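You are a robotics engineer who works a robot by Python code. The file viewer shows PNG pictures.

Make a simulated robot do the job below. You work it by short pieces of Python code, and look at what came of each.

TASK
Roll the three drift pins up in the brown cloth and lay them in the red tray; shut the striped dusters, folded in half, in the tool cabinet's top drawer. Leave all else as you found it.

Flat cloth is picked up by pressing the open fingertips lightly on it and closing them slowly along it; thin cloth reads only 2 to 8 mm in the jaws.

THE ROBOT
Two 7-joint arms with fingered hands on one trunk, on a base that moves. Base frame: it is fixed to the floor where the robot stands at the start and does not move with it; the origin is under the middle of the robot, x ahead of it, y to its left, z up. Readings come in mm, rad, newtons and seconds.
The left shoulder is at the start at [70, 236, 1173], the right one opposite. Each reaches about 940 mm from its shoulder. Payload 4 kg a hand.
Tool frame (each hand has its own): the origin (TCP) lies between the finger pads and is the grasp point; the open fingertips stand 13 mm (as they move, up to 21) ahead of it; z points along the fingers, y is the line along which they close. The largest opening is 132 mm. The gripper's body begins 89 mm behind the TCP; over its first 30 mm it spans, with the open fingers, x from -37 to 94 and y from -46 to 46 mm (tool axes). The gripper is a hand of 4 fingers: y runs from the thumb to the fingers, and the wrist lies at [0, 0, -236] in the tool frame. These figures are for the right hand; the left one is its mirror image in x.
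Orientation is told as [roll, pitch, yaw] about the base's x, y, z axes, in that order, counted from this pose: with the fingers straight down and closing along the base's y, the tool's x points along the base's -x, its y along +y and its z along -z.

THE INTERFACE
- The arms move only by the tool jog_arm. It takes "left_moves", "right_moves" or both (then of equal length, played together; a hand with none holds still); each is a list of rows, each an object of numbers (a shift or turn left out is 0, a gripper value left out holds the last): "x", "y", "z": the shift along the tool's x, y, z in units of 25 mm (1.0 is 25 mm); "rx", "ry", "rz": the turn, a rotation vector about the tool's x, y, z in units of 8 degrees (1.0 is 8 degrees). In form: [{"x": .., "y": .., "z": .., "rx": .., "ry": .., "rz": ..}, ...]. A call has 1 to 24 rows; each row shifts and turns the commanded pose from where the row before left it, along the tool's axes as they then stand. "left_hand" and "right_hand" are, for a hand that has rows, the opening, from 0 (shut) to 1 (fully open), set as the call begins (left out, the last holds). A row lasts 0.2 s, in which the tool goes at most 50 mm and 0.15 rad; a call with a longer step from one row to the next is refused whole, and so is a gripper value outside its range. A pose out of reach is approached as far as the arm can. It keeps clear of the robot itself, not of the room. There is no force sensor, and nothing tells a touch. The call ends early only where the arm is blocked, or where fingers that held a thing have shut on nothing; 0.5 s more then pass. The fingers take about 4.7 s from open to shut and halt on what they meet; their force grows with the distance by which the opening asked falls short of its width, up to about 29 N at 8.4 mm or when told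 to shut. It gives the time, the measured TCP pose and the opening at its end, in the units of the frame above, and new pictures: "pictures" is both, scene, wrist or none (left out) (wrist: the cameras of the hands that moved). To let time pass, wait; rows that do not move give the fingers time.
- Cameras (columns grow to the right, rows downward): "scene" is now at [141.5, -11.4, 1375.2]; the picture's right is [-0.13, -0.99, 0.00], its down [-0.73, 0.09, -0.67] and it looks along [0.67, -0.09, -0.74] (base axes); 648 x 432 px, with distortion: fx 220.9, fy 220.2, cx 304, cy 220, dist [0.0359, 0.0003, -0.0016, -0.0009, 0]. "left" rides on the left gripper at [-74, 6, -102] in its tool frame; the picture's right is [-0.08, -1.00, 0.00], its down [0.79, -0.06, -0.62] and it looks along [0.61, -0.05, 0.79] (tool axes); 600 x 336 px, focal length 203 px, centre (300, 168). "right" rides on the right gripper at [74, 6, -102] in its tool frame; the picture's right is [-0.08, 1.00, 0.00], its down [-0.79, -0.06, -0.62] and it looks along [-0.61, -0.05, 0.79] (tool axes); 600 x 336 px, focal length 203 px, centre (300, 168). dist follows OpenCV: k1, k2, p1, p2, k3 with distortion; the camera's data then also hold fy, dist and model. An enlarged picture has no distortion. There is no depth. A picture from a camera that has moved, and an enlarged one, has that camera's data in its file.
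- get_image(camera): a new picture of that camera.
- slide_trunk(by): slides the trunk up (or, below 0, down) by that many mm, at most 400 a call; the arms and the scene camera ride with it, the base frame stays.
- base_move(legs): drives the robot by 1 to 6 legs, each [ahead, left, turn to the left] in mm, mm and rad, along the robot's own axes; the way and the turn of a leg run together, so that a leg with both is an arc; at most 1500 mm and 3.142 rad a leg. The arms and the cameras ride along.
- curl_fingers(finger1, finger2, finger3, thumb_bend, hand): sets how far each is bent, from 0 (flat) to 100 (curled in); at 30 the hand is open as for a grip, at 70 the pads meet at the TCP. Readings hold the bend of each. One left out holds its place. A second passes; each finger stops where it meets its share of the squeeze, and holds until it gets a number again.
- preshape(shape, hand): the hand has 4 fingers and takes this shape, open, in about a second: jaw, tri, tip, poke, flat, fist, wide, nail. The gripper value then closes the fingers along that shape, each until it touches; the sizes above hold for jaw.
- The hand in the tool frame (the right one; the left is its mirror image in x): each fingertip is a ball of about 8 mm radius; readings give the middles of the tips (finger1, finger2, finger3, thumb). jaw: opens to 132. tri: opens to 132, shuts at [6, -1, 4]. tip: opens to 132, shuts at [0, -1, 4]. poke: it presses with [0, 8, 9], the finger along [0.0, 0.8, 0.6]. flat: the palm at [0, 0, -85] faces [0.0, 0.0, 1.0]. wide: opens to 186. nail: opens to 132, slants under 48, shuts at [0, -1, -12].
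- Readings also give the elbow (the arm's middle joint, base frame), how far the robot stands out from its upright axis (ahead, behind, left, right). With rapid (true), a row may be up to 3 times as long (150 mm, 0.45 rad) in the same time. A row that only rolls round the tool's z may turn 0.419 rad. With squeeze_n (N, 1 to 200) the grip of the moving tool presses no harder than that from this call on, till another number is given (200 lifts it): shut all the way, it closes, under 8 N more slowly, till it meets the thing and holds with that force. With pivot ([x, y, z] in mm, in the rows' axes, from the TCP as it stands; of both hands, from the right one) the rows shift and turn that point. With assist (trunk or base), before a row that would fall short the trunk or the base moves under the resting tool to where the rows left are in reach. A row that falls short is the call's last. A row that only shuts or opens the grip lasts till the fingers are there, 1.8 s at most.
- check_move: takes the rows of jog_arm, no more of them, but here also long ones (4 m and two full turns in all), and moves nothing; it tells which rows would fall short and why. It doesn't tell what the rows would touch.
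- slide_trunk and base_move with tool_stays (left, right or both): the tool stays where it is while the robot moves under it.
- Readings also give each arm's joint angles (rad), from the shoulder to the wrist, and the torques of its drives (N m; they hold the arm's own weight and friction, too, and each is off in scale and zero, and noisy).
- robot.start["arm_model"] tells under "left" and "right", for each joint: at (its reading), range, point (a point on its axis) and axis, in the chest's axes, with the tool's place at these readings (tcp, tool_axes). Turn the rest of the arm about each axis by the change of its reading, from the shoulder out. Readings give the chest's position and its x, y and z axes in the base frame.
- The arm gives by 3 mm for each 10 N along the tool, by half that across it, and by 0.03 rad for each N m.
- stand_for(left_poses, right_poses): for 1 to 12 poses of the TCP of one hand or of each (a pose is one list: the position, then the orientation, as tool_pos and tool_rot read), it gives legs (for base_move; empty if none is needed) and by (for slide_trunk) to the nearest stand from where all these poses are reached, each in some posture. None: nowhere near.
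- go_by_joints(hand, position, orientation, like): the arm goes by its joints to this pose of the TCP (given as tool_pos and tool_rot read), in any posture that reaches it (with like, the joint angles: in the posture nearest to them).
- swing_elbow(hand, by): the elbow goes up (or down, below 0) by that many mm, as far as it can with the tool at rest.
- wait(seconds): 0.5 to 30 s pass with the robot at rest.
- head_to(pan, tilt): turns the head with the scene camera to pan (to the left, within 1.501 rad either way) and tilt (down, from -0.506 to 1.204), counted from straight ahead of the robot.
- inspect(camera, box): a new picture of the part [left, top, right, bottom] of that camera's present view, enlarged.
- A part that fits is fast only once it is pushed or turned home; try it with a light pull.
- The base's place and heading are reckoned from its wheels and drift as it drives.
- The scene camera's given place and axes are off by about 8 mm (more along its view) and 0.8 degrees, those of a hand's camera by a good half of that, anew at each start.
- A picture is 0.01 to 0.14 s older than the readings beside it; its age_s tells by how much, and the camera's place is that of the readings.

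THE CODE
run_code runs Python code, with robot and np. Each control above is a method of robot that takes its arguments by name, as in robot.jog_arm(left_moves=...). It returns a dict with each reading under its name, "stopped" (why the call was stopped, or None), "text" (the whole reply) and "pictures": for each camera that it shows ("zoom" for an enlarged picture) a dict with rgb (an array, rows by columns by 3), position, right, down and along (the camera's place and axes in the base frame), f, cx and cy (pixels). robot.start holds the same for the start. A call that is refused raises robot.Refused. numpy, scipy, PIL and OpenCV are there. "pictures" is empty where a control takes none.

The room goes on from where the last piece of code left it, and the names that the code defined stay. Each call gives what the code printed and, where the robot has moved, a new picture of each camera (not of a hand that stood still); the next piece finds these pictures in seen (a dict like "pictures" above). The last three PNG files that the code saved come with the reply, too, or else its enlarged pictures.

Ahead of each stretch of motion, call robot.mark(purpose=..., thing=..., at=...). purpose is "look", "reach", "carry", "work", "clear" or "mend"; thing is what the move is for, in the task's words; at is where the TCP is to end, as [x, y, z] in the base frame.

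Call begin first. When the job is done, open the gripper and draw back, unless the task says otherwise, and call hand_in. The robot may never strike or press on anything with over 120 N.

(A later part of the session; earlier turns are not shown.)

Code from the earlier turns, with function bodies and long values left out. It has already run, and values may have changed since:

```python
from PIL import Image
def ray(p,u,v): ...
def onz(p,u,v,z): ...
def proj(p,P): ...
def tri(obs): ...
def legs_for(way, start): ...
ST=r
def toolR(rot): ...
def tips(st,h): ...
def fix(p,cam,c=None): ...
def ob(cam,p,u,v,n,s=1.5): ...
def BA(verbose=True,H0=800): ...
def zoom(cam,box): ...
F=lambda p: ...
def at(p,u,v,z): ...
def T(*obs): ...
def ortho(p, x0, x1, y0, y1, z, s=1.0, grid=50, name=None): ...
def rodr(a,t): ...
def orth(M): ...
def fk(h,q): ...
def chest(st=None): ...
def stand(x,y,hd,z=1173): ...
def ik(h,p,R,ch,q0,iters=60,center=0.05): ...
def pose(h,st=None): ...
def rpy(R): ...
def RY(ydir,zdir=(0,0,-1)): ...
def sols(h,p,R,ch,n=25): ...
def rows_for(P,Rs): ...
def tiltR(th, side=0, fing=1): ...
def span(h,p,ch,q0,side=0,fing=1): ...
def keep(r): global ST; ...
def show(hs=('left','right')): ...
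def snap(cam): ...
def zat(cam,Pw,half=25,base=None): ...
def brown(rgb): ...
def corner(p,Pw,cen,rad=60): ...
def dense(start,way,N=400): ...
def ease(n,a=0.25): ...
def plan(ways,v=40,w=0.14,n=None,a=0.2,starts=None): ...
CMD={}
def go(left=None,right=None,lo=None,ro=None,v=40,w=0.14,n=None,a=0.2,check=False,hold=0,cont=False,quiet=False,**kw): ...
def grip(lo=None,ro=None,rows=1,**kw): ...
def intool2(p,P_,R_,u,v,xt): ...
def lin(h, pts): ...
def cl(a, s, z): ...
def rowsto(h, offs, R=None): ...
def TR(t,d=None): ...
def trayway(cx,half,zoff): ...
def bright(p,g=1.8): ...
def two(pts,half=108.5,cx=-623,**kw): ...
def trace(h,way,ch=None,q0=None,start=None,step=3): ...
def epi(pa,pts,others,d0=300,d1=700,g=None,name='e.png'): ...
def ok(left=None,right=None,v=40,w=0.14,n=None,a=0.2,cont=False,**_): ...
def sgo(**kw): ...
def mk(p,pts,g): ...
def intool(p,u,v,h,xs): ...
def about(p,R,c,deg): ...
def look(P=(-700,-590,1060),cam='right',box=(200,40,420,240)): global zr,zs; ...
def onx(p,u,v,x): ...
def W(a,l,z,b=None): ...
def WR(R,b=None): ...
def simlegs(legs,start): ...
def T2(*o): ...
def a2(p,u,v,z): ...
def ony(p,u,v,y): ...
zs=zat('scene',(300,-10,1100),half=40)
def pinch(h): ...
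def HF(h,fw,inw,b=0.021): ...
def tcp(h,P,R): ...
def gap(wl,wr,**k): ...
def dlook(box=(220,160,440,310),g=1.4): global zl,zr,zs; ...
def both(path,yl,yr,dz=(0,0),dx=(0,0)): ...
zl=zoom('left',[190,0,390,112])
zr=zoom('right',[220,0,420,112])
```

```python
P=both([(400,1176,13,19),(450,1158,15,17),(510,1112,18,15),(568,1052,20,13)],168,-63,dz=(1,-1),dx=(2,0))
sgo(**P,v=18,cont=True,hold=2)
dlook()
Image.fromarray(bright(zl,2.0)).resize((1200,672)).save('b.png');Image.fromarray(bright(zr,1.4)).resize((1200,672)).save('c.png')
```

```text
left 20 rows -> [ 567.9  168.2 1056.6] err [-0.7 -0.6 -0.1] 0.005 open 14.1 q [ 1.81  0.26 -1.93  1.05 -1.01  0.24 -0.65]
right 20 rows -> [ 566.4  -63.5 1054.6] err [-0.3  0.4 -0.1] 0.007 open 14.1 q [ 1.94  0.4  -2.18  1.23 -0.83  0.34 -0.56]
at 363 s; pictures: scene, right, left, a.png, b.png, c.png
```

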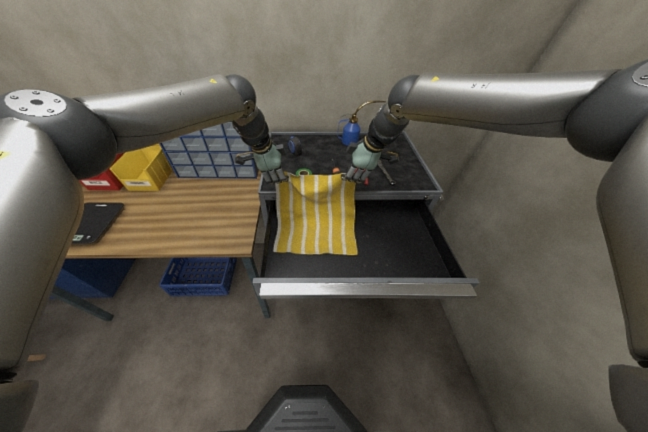

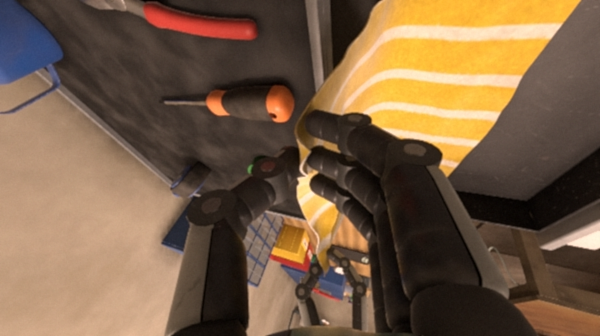

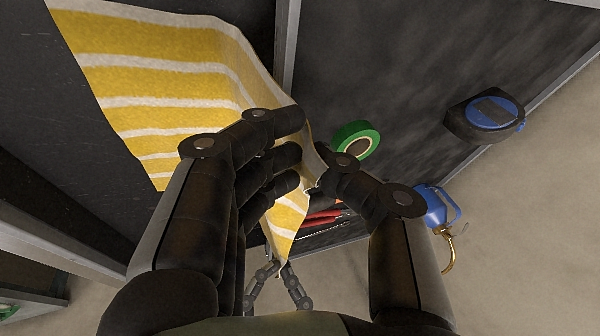

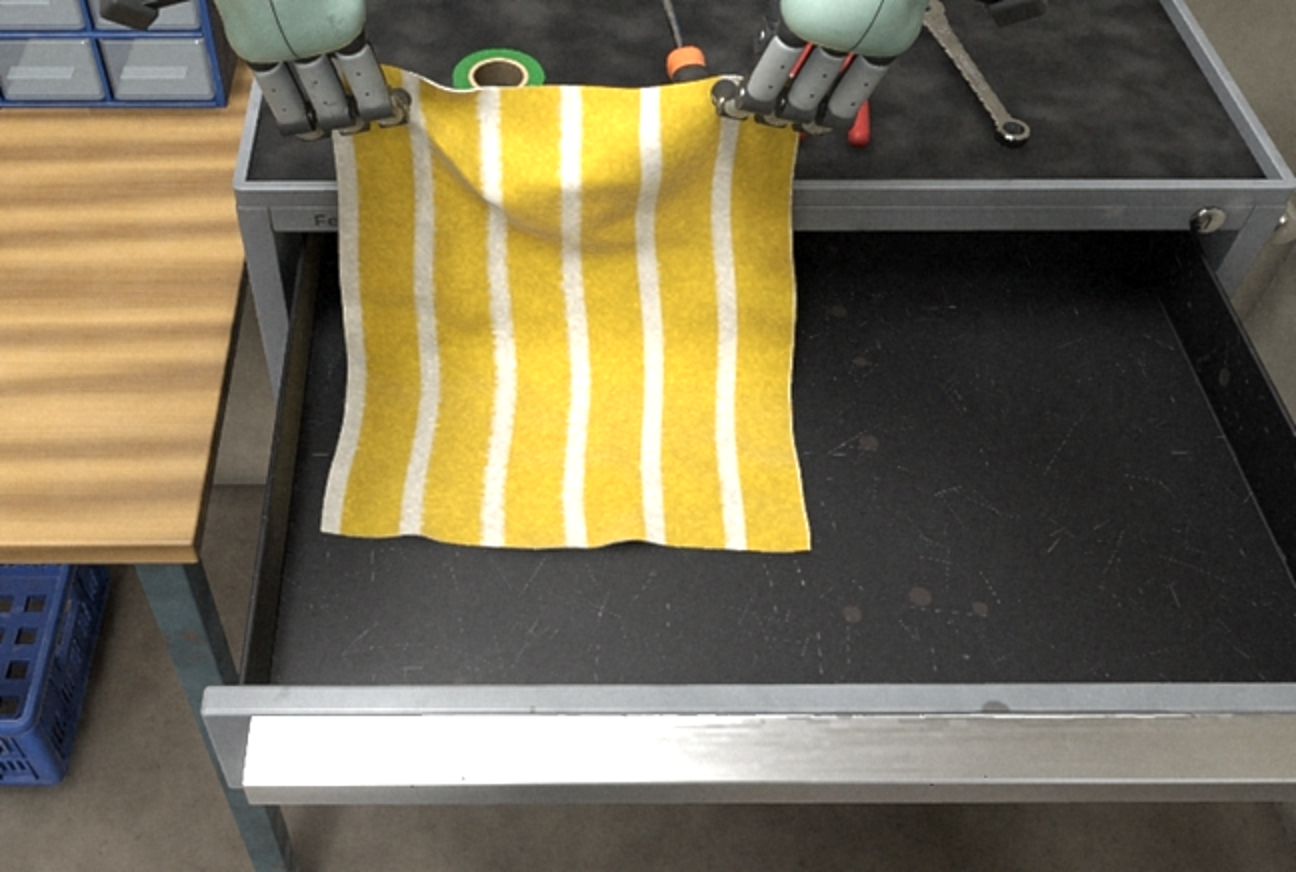

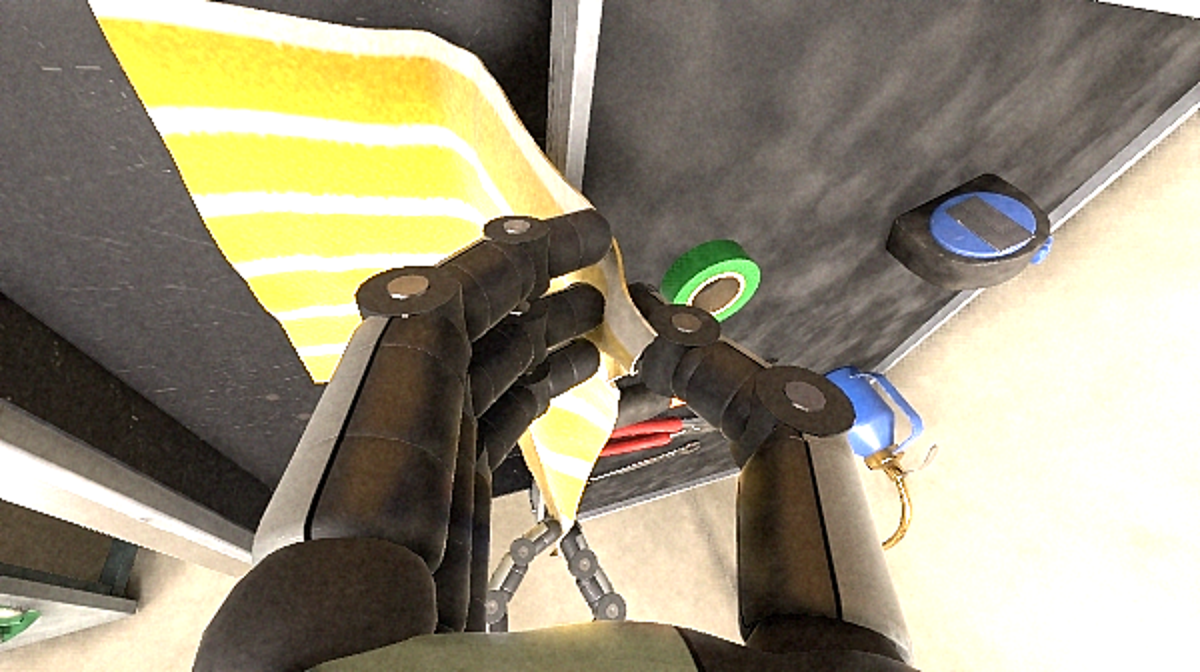

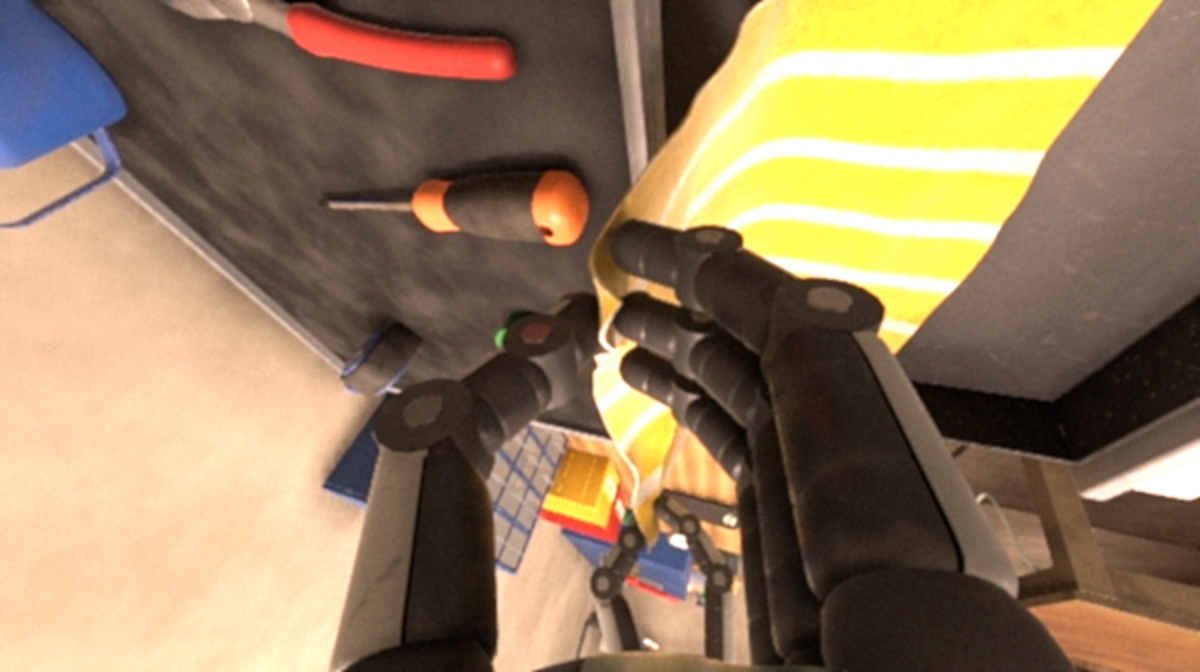

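```python
cl,cr=a2(zs,321,531,854),a2(zs,810,550,854);print(cl,cr,np.linalg.norm(cl-cr))
print('by hands',a2(zl,316,383,856),T2((zl,316,383),(zs,810,550)))
print('stripe1 by left',a2(zl,155,122,856),'scene',a2(zs,410,535,854))
print('stripe5 by right',a2(zr,1116,60,853),'scene',a2(zs,737,550,854))
print([(proj(F(zs),t)*2).round(0) for t in tips(ST,'left')],[(proj(F(zs),t)*2).round(0) for t in tips(ST,'right')])
print('bend',a2(zl,430,32,858))
```

```text
[391.9 188.5 854. ] [ 383.4 -106.6  854. ] 295.2223907497533
by hands [ 381.4 -118.6  856. ] (array([ 382.685, -107.662,  860.349]), array([3.6, 3.6]))
stripe1 by left [390.3 129.4 856. ] scene [389.9 134.2 854. ]
stripe5 by right [382.  -62.4 853. ] scene [382.7 -62.8 854. ]
[array([318., 104.]), array([355.,  97.]), array([393.,  91.]), array([354.,  71.])] [array([787., 112.]), array([751., 105.]), array([711.,  98.]), array([749.,  80.])]
bend [530.7 179.7 858. ]
at 363 s; pictures: none, as the robot has not moved
```

```python
sgo(**both([(573,1102,20,13)],168,-66,dz=(1,-1),dx=(1,2)),v=20,cont=True)
zs=zoom('scene',(220,160,440,310));print(bright(zs,1).shape)
Image.fromarray(bright(zs,1.4)).resize((1296,872)).save('a.png')
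```

```text
left 3 rows -> [ 572.1  168.6 1107.1] err [-0.5 -0.2  0.4] 0.005 open 14.1 q [ 1.88  0.23 -1.92  1.   -1.08  0.32 -0.68]
right 3 rows -> [ 574.1  -66.6 1105.5] err [0.4 0.3 0.8] 0.006 open 14.1 q [ 2.02  0.37 -2.2   1.18 -0.86  0.44 -0.56]
(436, 648, 3)
at 365 s; pictures: scene, right, left, a.png
```

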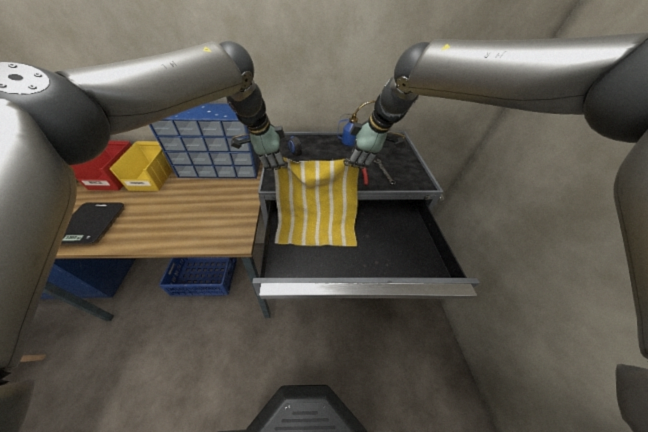

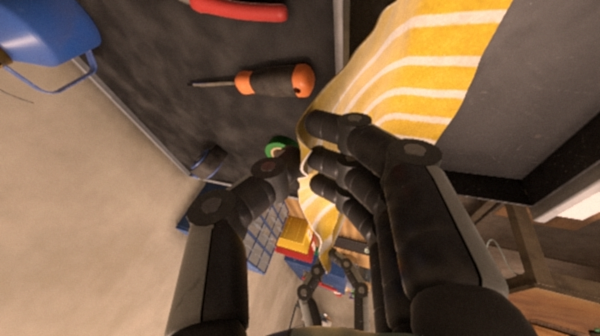

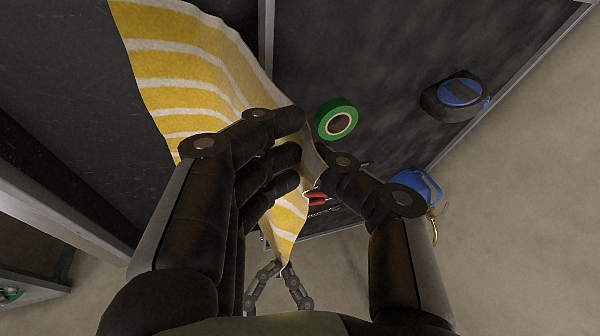

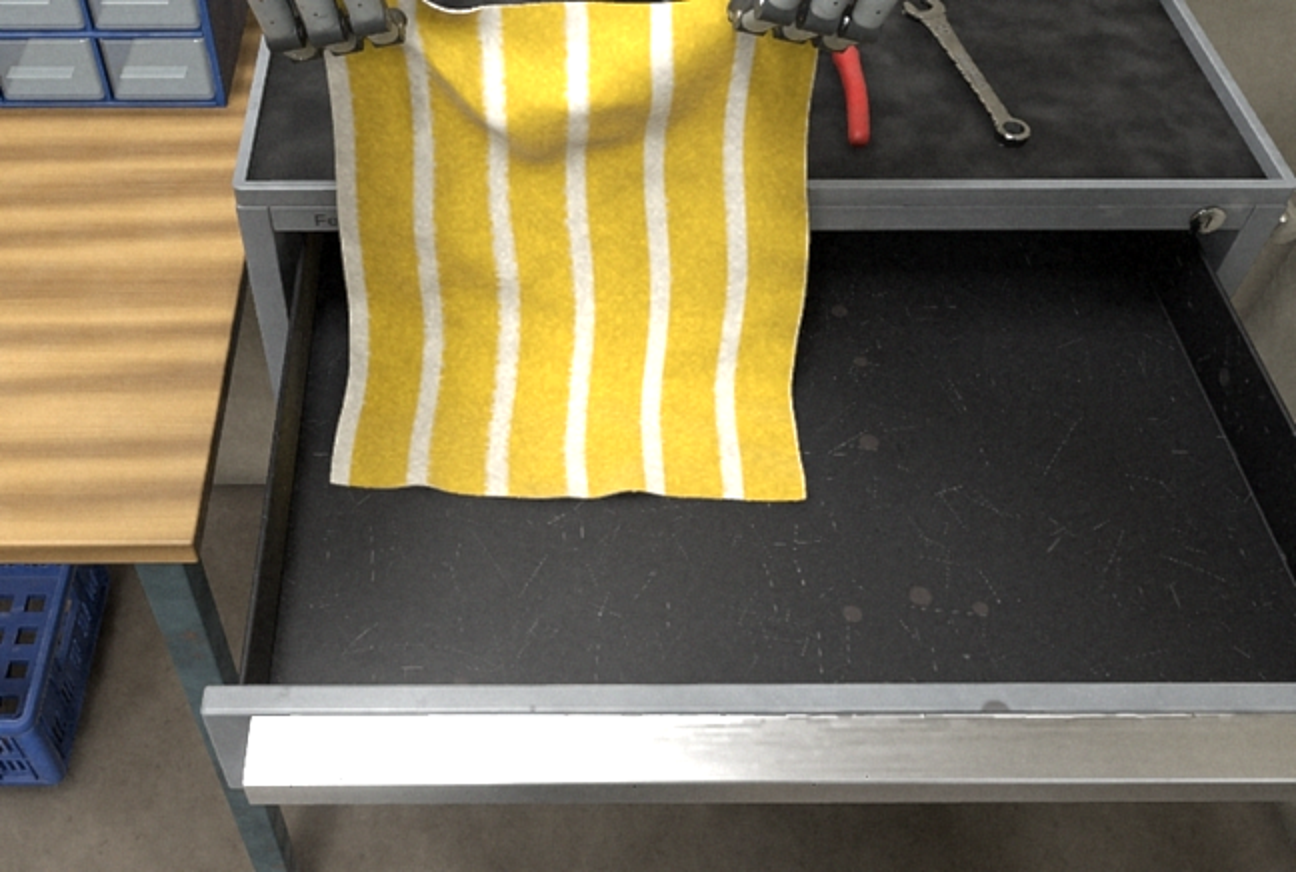

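```python
cl,cr=a2(zs,330,483,854),a2(zs,805,499,854);print(cl,cr)
robot.mark(purpose='work',thing='yellow striped duster, fold it in half',at=[450,50,882])
sgo(**both([(572,1060,20,13),(566,1020,21,12),(525,972,25,10),(485,928,30,7)],165,-70,dz=(1,-1),dx=(4,-1)),v=18,cont=True)
dlook()
Image.fromarray(bright(zl,1.6)).resize((1200,672)).save('b.png');Image.fromarray(bright(zr,1.1)).resize((1200,672)).save('c.png')
```

```text
[427.4 186.7 854. ] [ 420.4 -108.7  854. ]
left 13 rows -> [486.2 165.5 932. ] err [-0.8  0.1 -0.4] 0.005 open 14.1 q [ 1.67  0.4  -2.01  1.58 -0.85 -0.35 -0.42]
right 13 rows -> [482.3 -70.  930.7] err [0.3 0.5 0.3] 0.006 open 14.1 q [ 1.76  0.58 -2.15  1.7  -0.74 -0.32 -0.47]
at 368 s; pictures: scene, right, left, a.png, b.png, c.png
```

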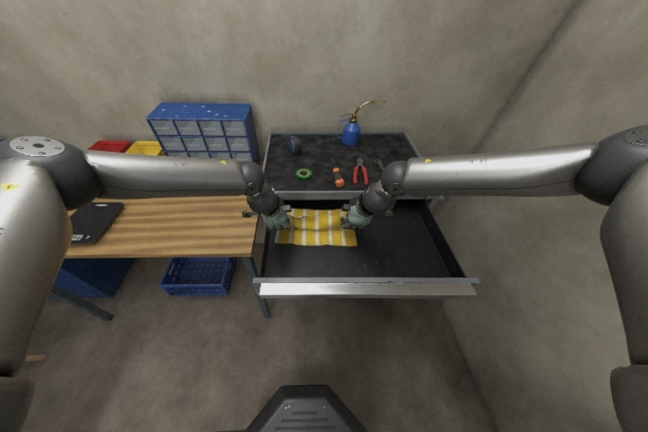

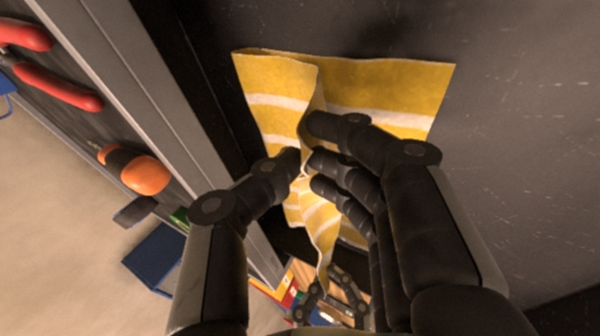

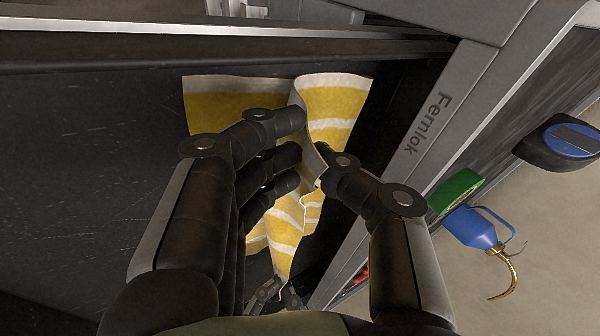

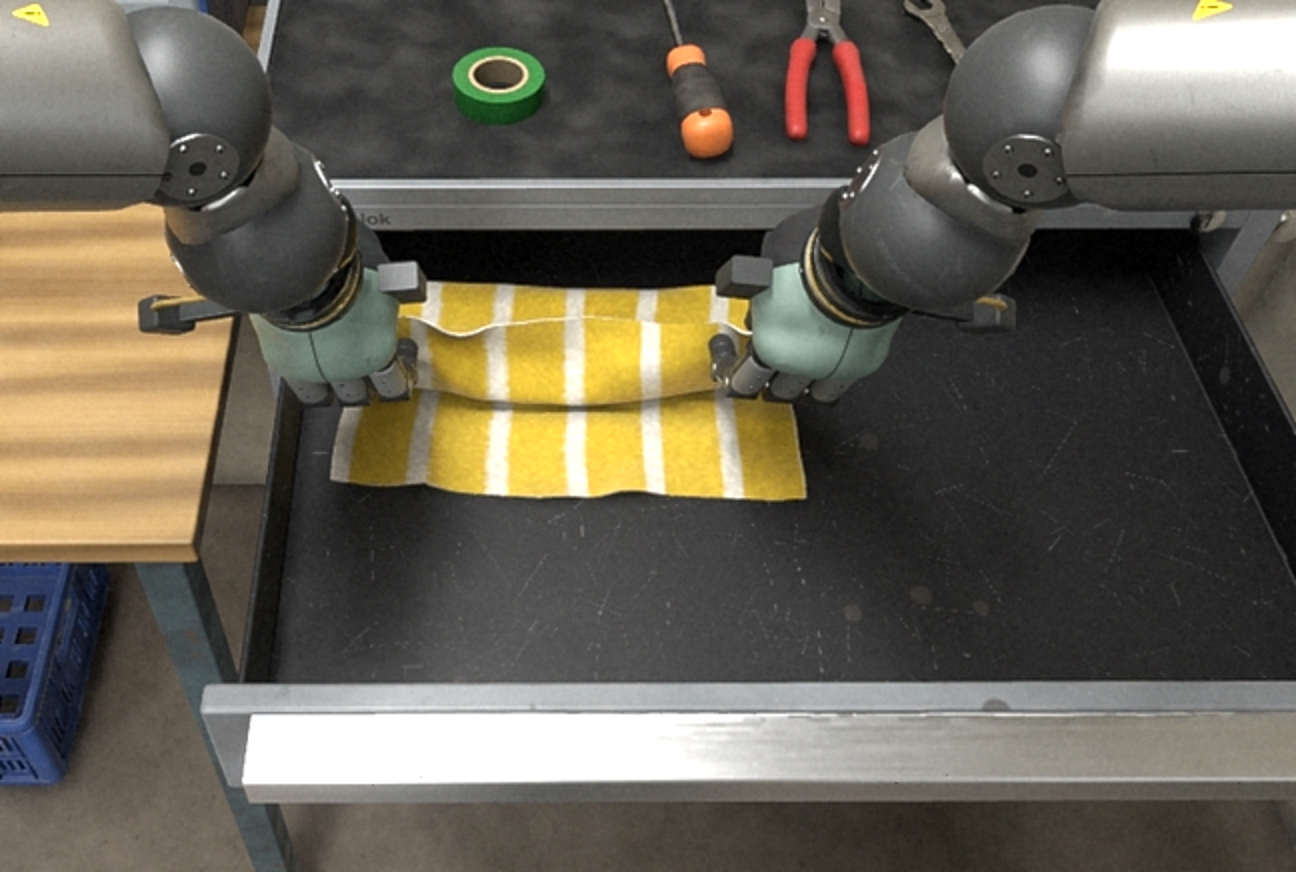

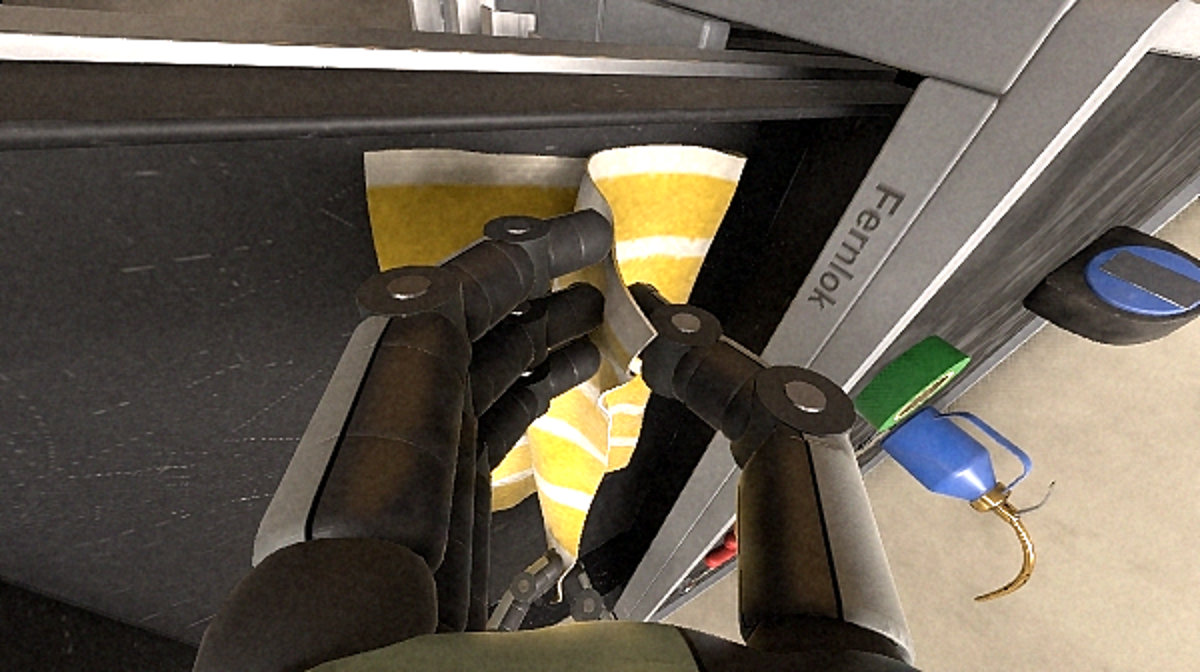

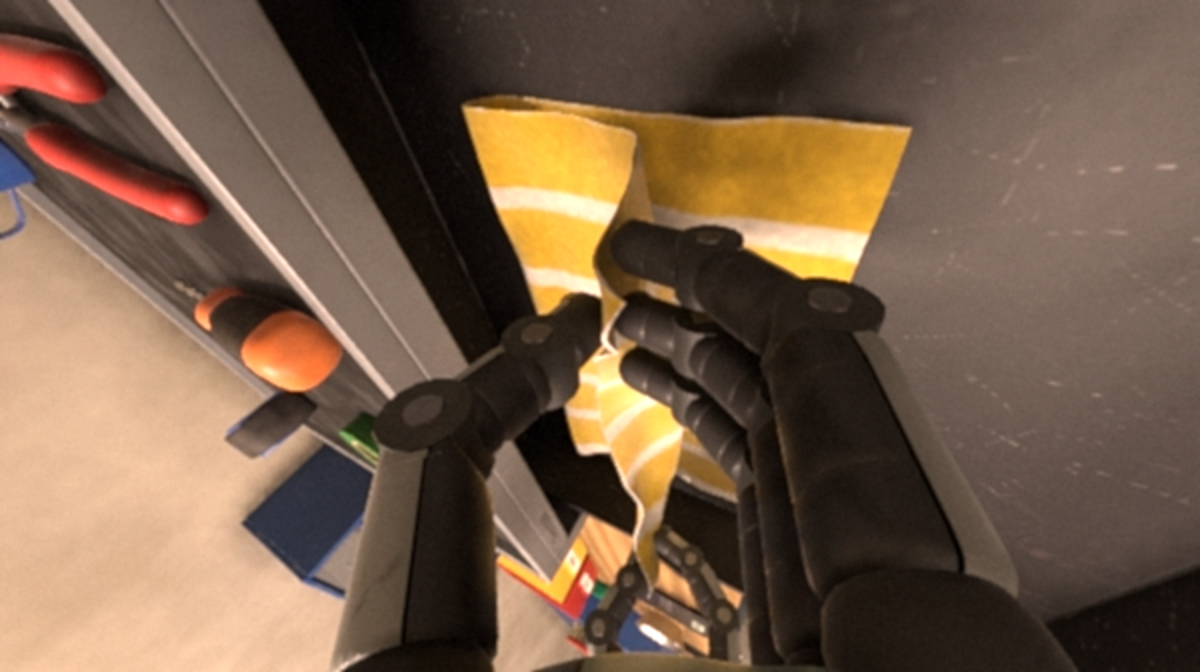

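```python
print('L hem',a2(zl,363,152,858),'fold',a2(zl,746,158,864),'sag',a2(zl,588,160,868))
print('R hem',a2(zr,910,128,853),'fold',a2(zr,463,104,860),'sag',a2(zr,635,135,864))
print('scene fold',a2(zs,500,285,862),a2(zs,700,287,862),'sag',a2(zs,570,407,865))
print('wall by left',a2(zl,100,48,920),a2(zl,700,68,920),'foot',a2(zl,100,145,858))
print('corner L',intool(zl,655/2,333/2,'left',[-25,-18,-10]))
z1=zoom('right',[270,130,350,200]);z2=zoom('left',[270,130,350,200])
Image.fromarray(np.hstack([bright(z2,1.6),bright(z1,1.2)])).save('b.png')
print(tips(ST,'left').round(0),tips(ST,'right').round(0))
```

```text
L hem [434.7 187.2 858. ] fold [600.6 179.2 864. ] sag [509.2 184.8 868. ]
R hem [ 418.5 -105.4  853. ] fold [ 593.4 -110.8  860. ] sag [ 504.6 -103.1  864. ]
scene fold [593.   83.3 862. ] [593.4 -57.5 862. ] sag [481.   36.1 865. ]
wall by left [406.2 225.3 920. ] [505.6 226.8 920. ] foot [378.4 191.4 858. ]
corner L [array([-25. ,  -5.8, -38.9]), array([-18. ,  -7.7, -29.7]), array([-10. ,  -9.9, -19.3])]
[[482. 187. 921.]
 [482. 165. 924.]
 [482. 142. 926.]
 [496. 166. 934.]] [[478. -92. 920.]
 [478. -70. 923.]
 [477. -46. 926.]
 [492. -69. 932.]]
at 368 s; pictures: b.png
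```

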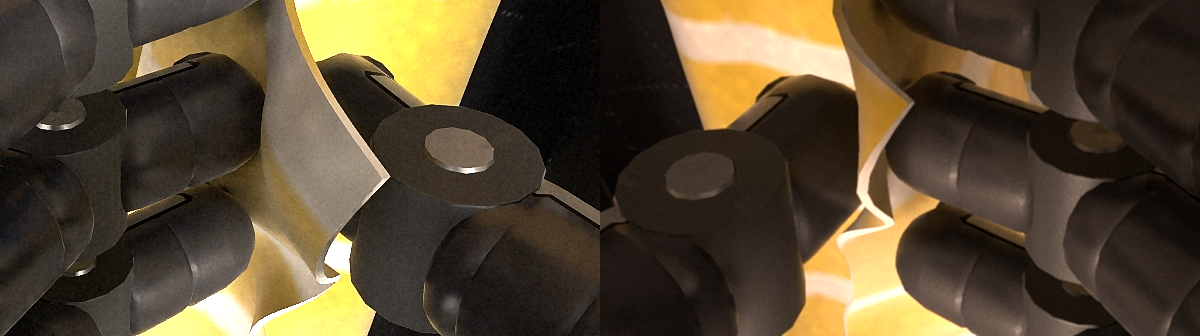

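```python
sgo(**both([(462,901,35,5),(444,881,40,3)],164,-71,dz=(4,-1),dx=(4,-1)),v=14,cont=True)
dlook()
Image.fromarray(bright(zl,1.4)).resize((1200,672)).save('b.png');Image.fromarray(bright(zr,1.0)).resize((1200,672)).save('c.png')
```

```text
left 6 rows -> [445.2 164.3 887.4] err [-0.2  0.2 -0.7] 0.006 open 14.1 q [ 1.59  0.39 -2.11  1.74 -0.77 -0.74 -0.35]
right 6 rows -> [440.  -71.1 883.2] err [-0.4  0.1  0.1] 0.004 open 14.1 q [ 1.61  0.6  -2.18  1.86 -0.63 -0.75 -0.49]
at 371 s; pictures: scene, right, left, a.png, b.png, c.png
```

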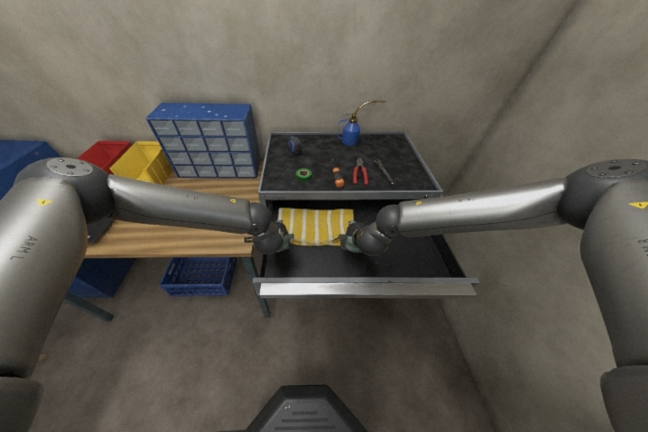

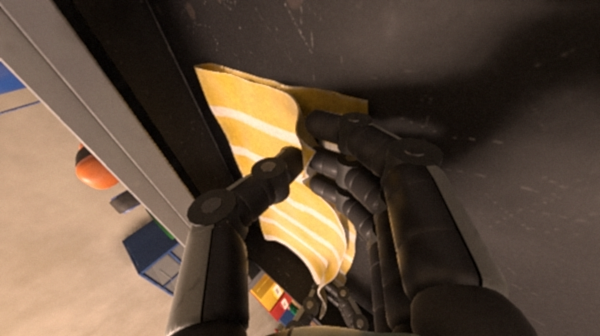

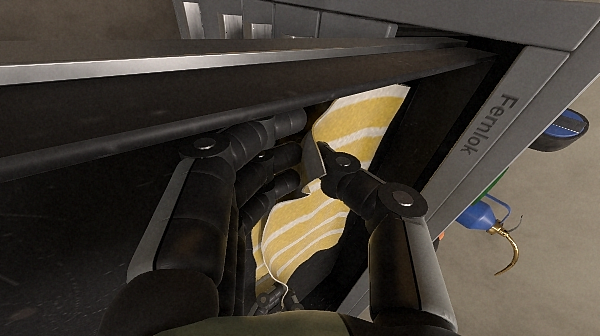

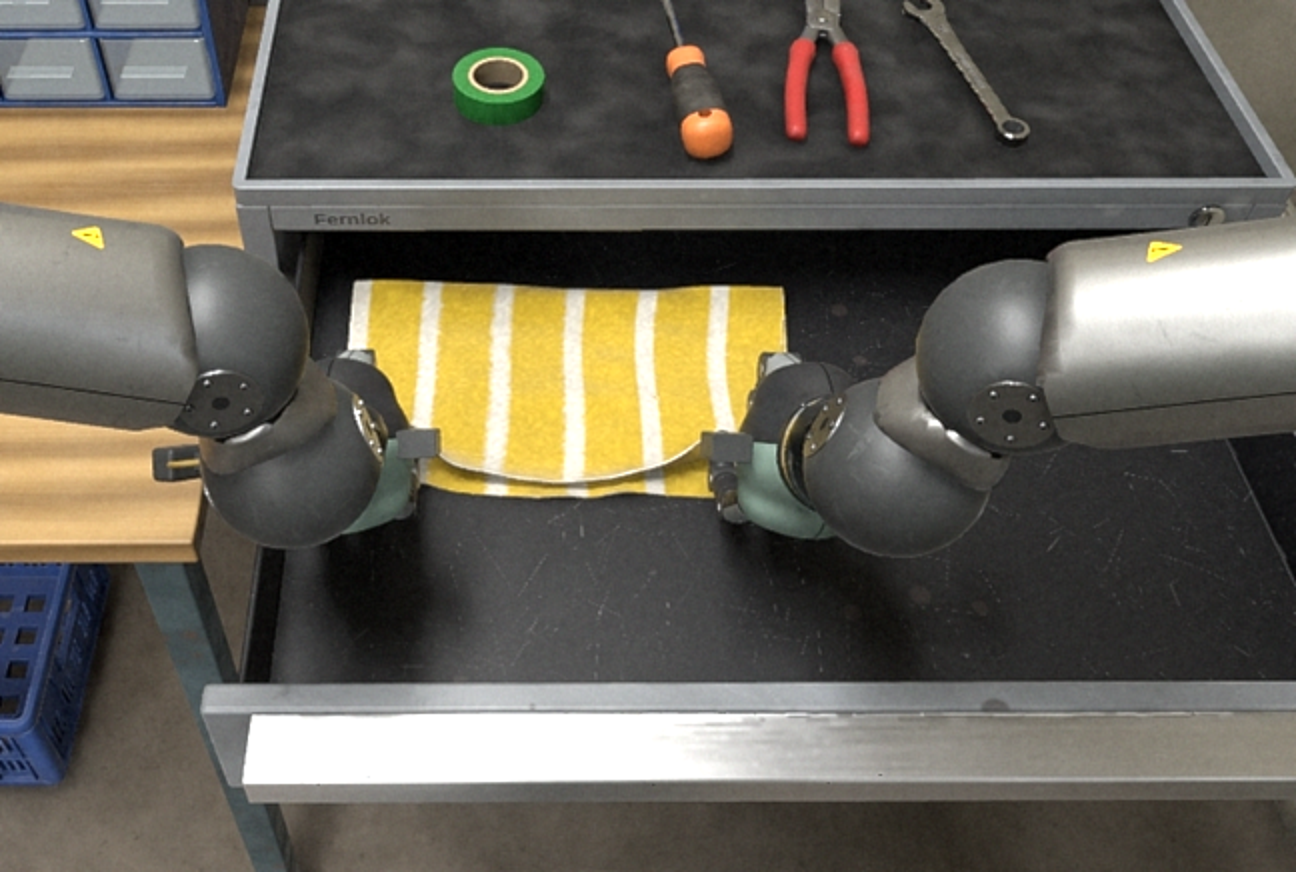

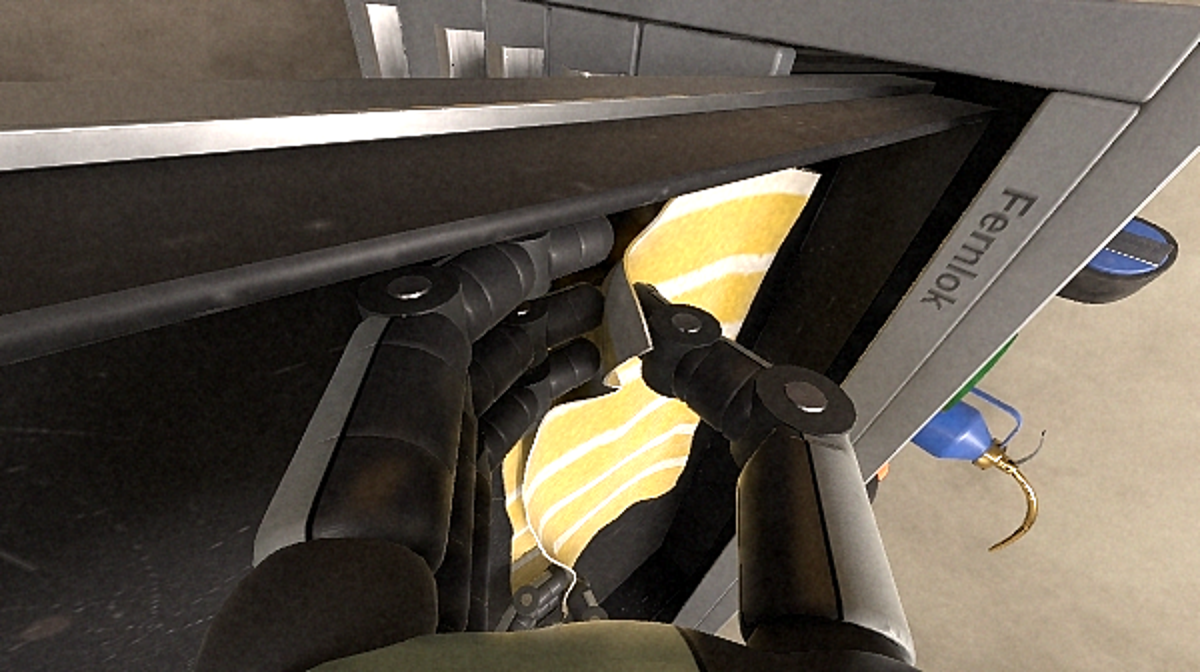

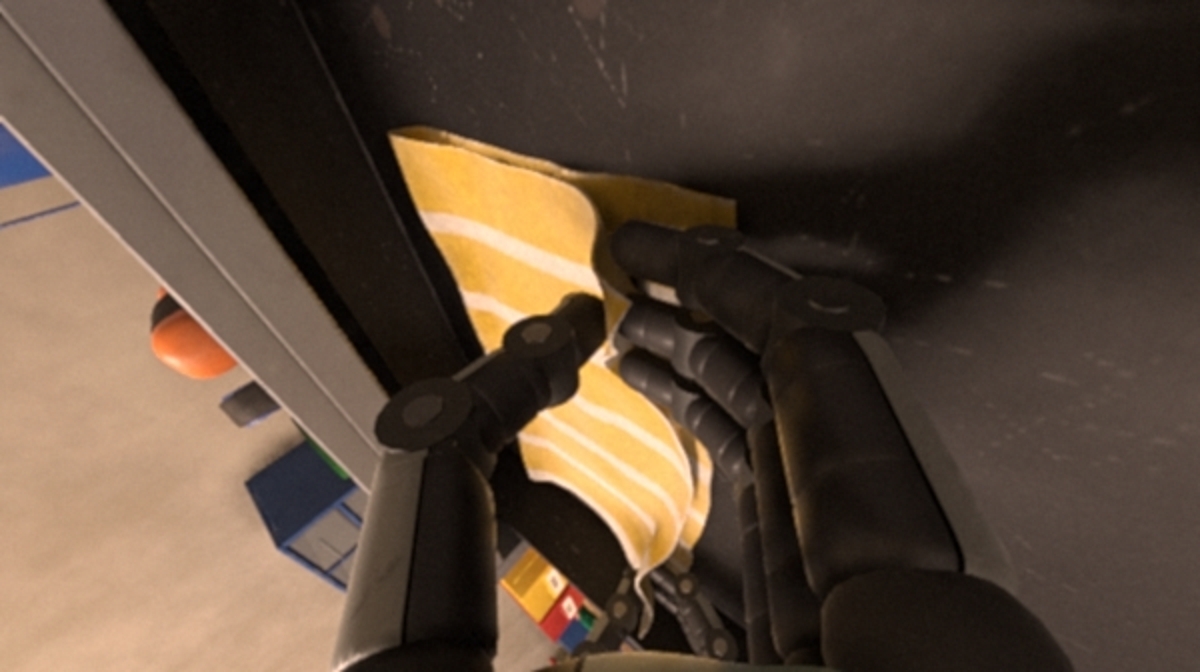

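```python
robot.mark(purpose='clear',thing='yellow striped duster',at=[385,50,960])
go(**both([(441,884,40,3)],164,-71,dz=(4,-1),dx=(4,-1)),lo=20,ro=20,n=3,cont=True)
sgo(**both([(420,886,40,3),(398,895,38,3),(385,935,32,5),(365,1010,25,10)],164,-71,dz=(4,-1),dx=(4,-1)),v=16,cont=True)
dlook()
Image.fromarray(bright(zl,1.4)).resize((1200,672)).save('b.png');Image.fromarray(bright(zr,1.0)).resize((1200,672)).save('c.png')
```

```text
left 3 rows -> [442.3 164.4 890.5] err [-0.1  0.3 -0.6] 0.006 open 20.4 q [ 1.6   0.39 -2.12  1.76 -0.77 -0.73 -0.33]
right 3 rows -> [437.2 -71.1 886. ] err [-0.2  0.1 -0.1] 0.006 open 21.2 q [ 1.62  0.61 -2.18  1.88 -0.64 -0.76 -0.48]
left 12 rows -> [ 366.6  164.5 1018.1] err [-0.7 -0.1  0.5] 0.007 open 20.2 q [ 1.83  0.58 -1.88  2.04 -1.1  -0.29 -0.13]
right 12 rows -> [ 362.2  -71.6 1012.2] err [-0.1  0.1 -0.4] 0.004 open 21.0 q [ 1.89  0.79 -1.98  2.14 -1.04 -0.29 -0.22]
at 374 s; pictures: scene, right, left, a.png, b.png, c.png
```

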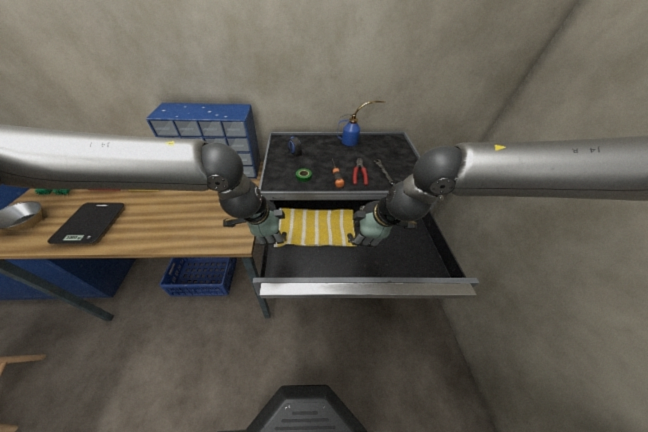

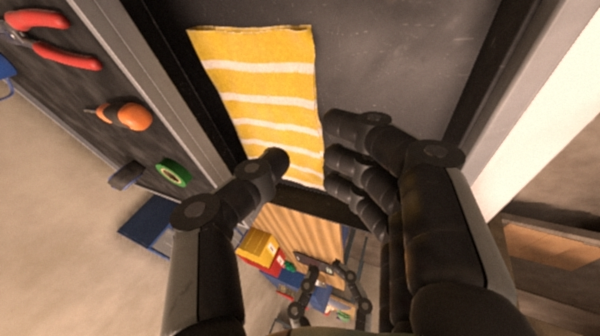

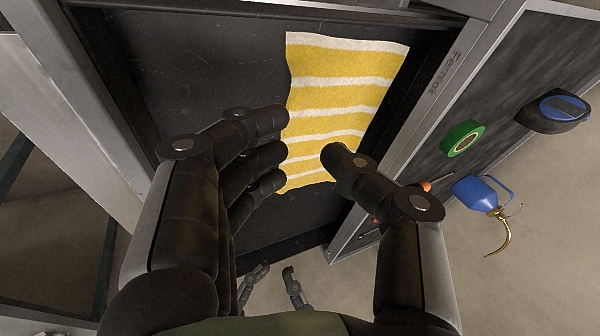

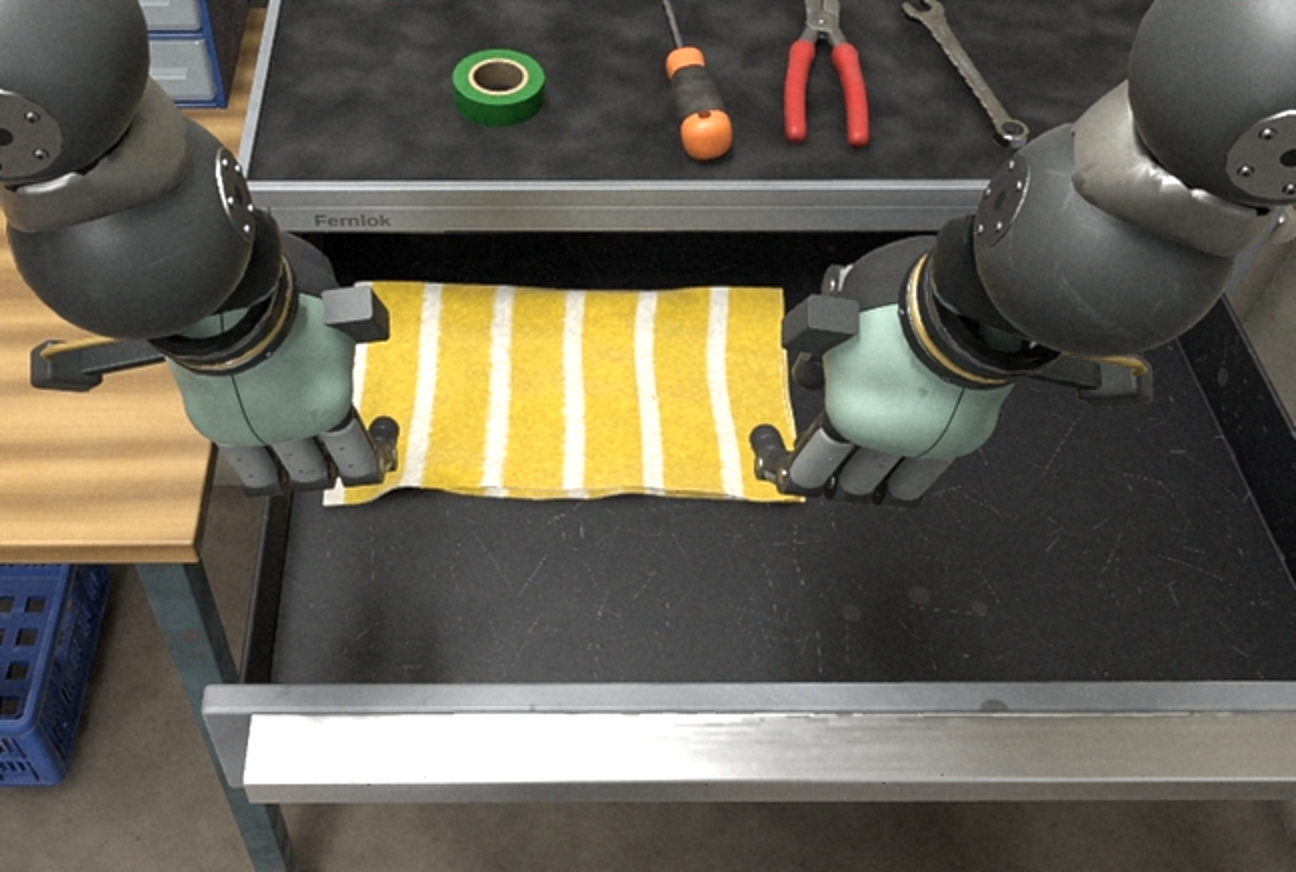

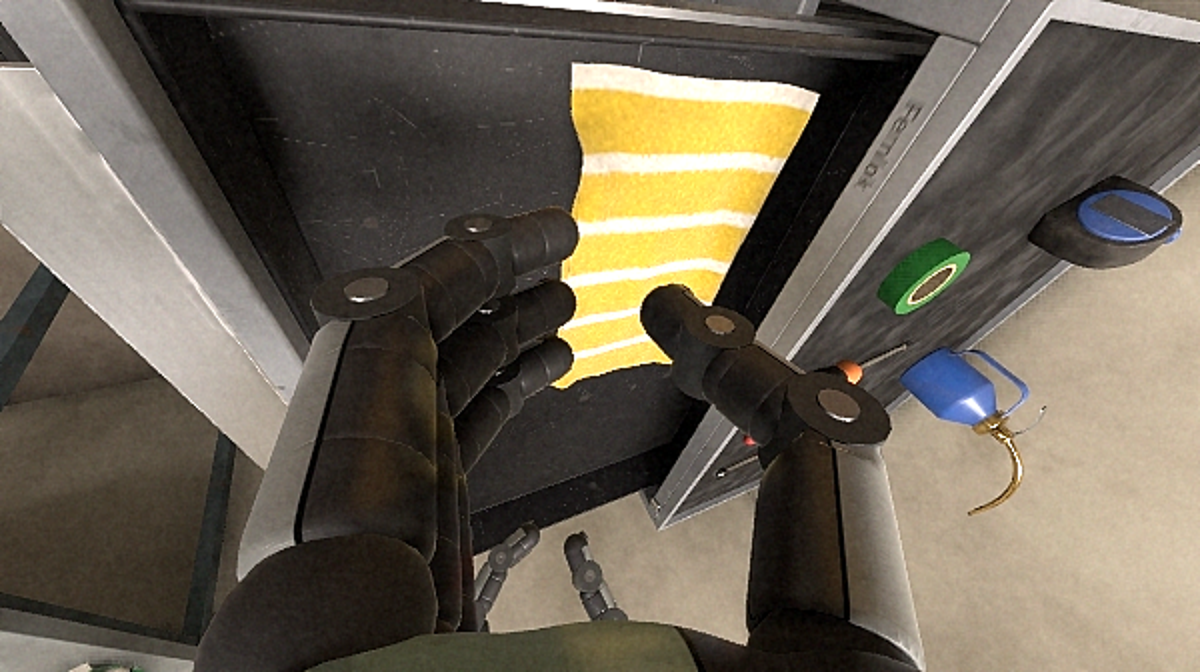

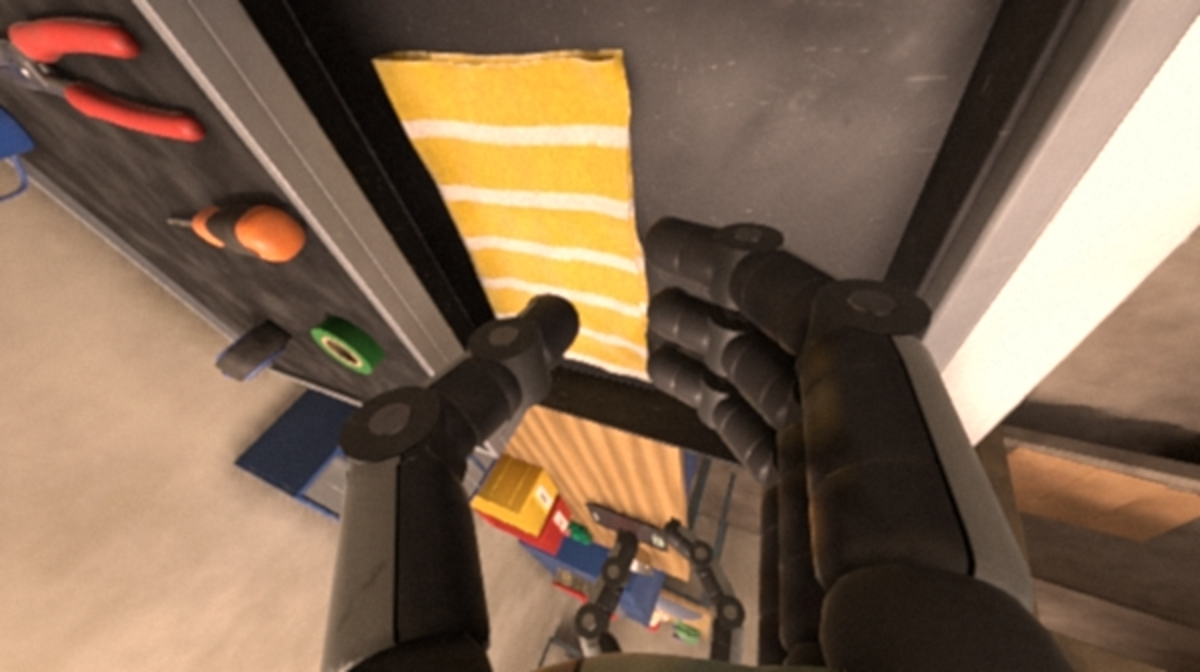

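```python
BD=list(ST['robot x, y, heading']);ZD0=zs
L=legs_for([(-275,50,-1.571)],BD);tr=simlegs(L,BD);print(L,np.hypot(tr[:,0]+217,tr[:,1]+288).min())
robot.mark(purpose='reach',thing='green striped duster',at=[-290,-500,1015])
r=keep(robot.base_move(legs=L));CMD.clear();show()
zs=zat('scene',(-290,-630,830),half=40);Image.fromarray(bright(zs,1.5)).resize((1296,872)).save('a.png')
zl=zat('left',(-290,-630,830),half=60);zr=zat('right',(-290,-630,830),half=60)
Image.fromarray(bright(zl,1.8)).resize((1200,672)).save('b.png');Image.fromarray(bright(zr,1.3)).resize((1200,672)).save('c.png')
```

```text
[[-59.28193729994802, -81.83220508923173, -1.5979999999999999]] 326.57614100170883
left [-207.6 -509.  1017.9] z [-0.18 -0.41 -0.89] y [-0.04  0.91 -0.41] open 20.2 q [ 1.83  0.58 -1.88  2.04 -1.1  -0.29 -0.13]
right [-443.4 -490.9 1012.1] z [ 0.14 -0.42 -0.9 ] y [ 0.11  0.91 -0.41] open 21.0 q [ 1.89  0.79 -1.98  2.14 -1.04 -0.29 -0.22]
t 379.0 base [-275.0, 50.7, -1.596] chest [-275.7, 45.2, 1299.5]
at 379 s; pictures: scene, right, left, a.png, b.png, c.png
```

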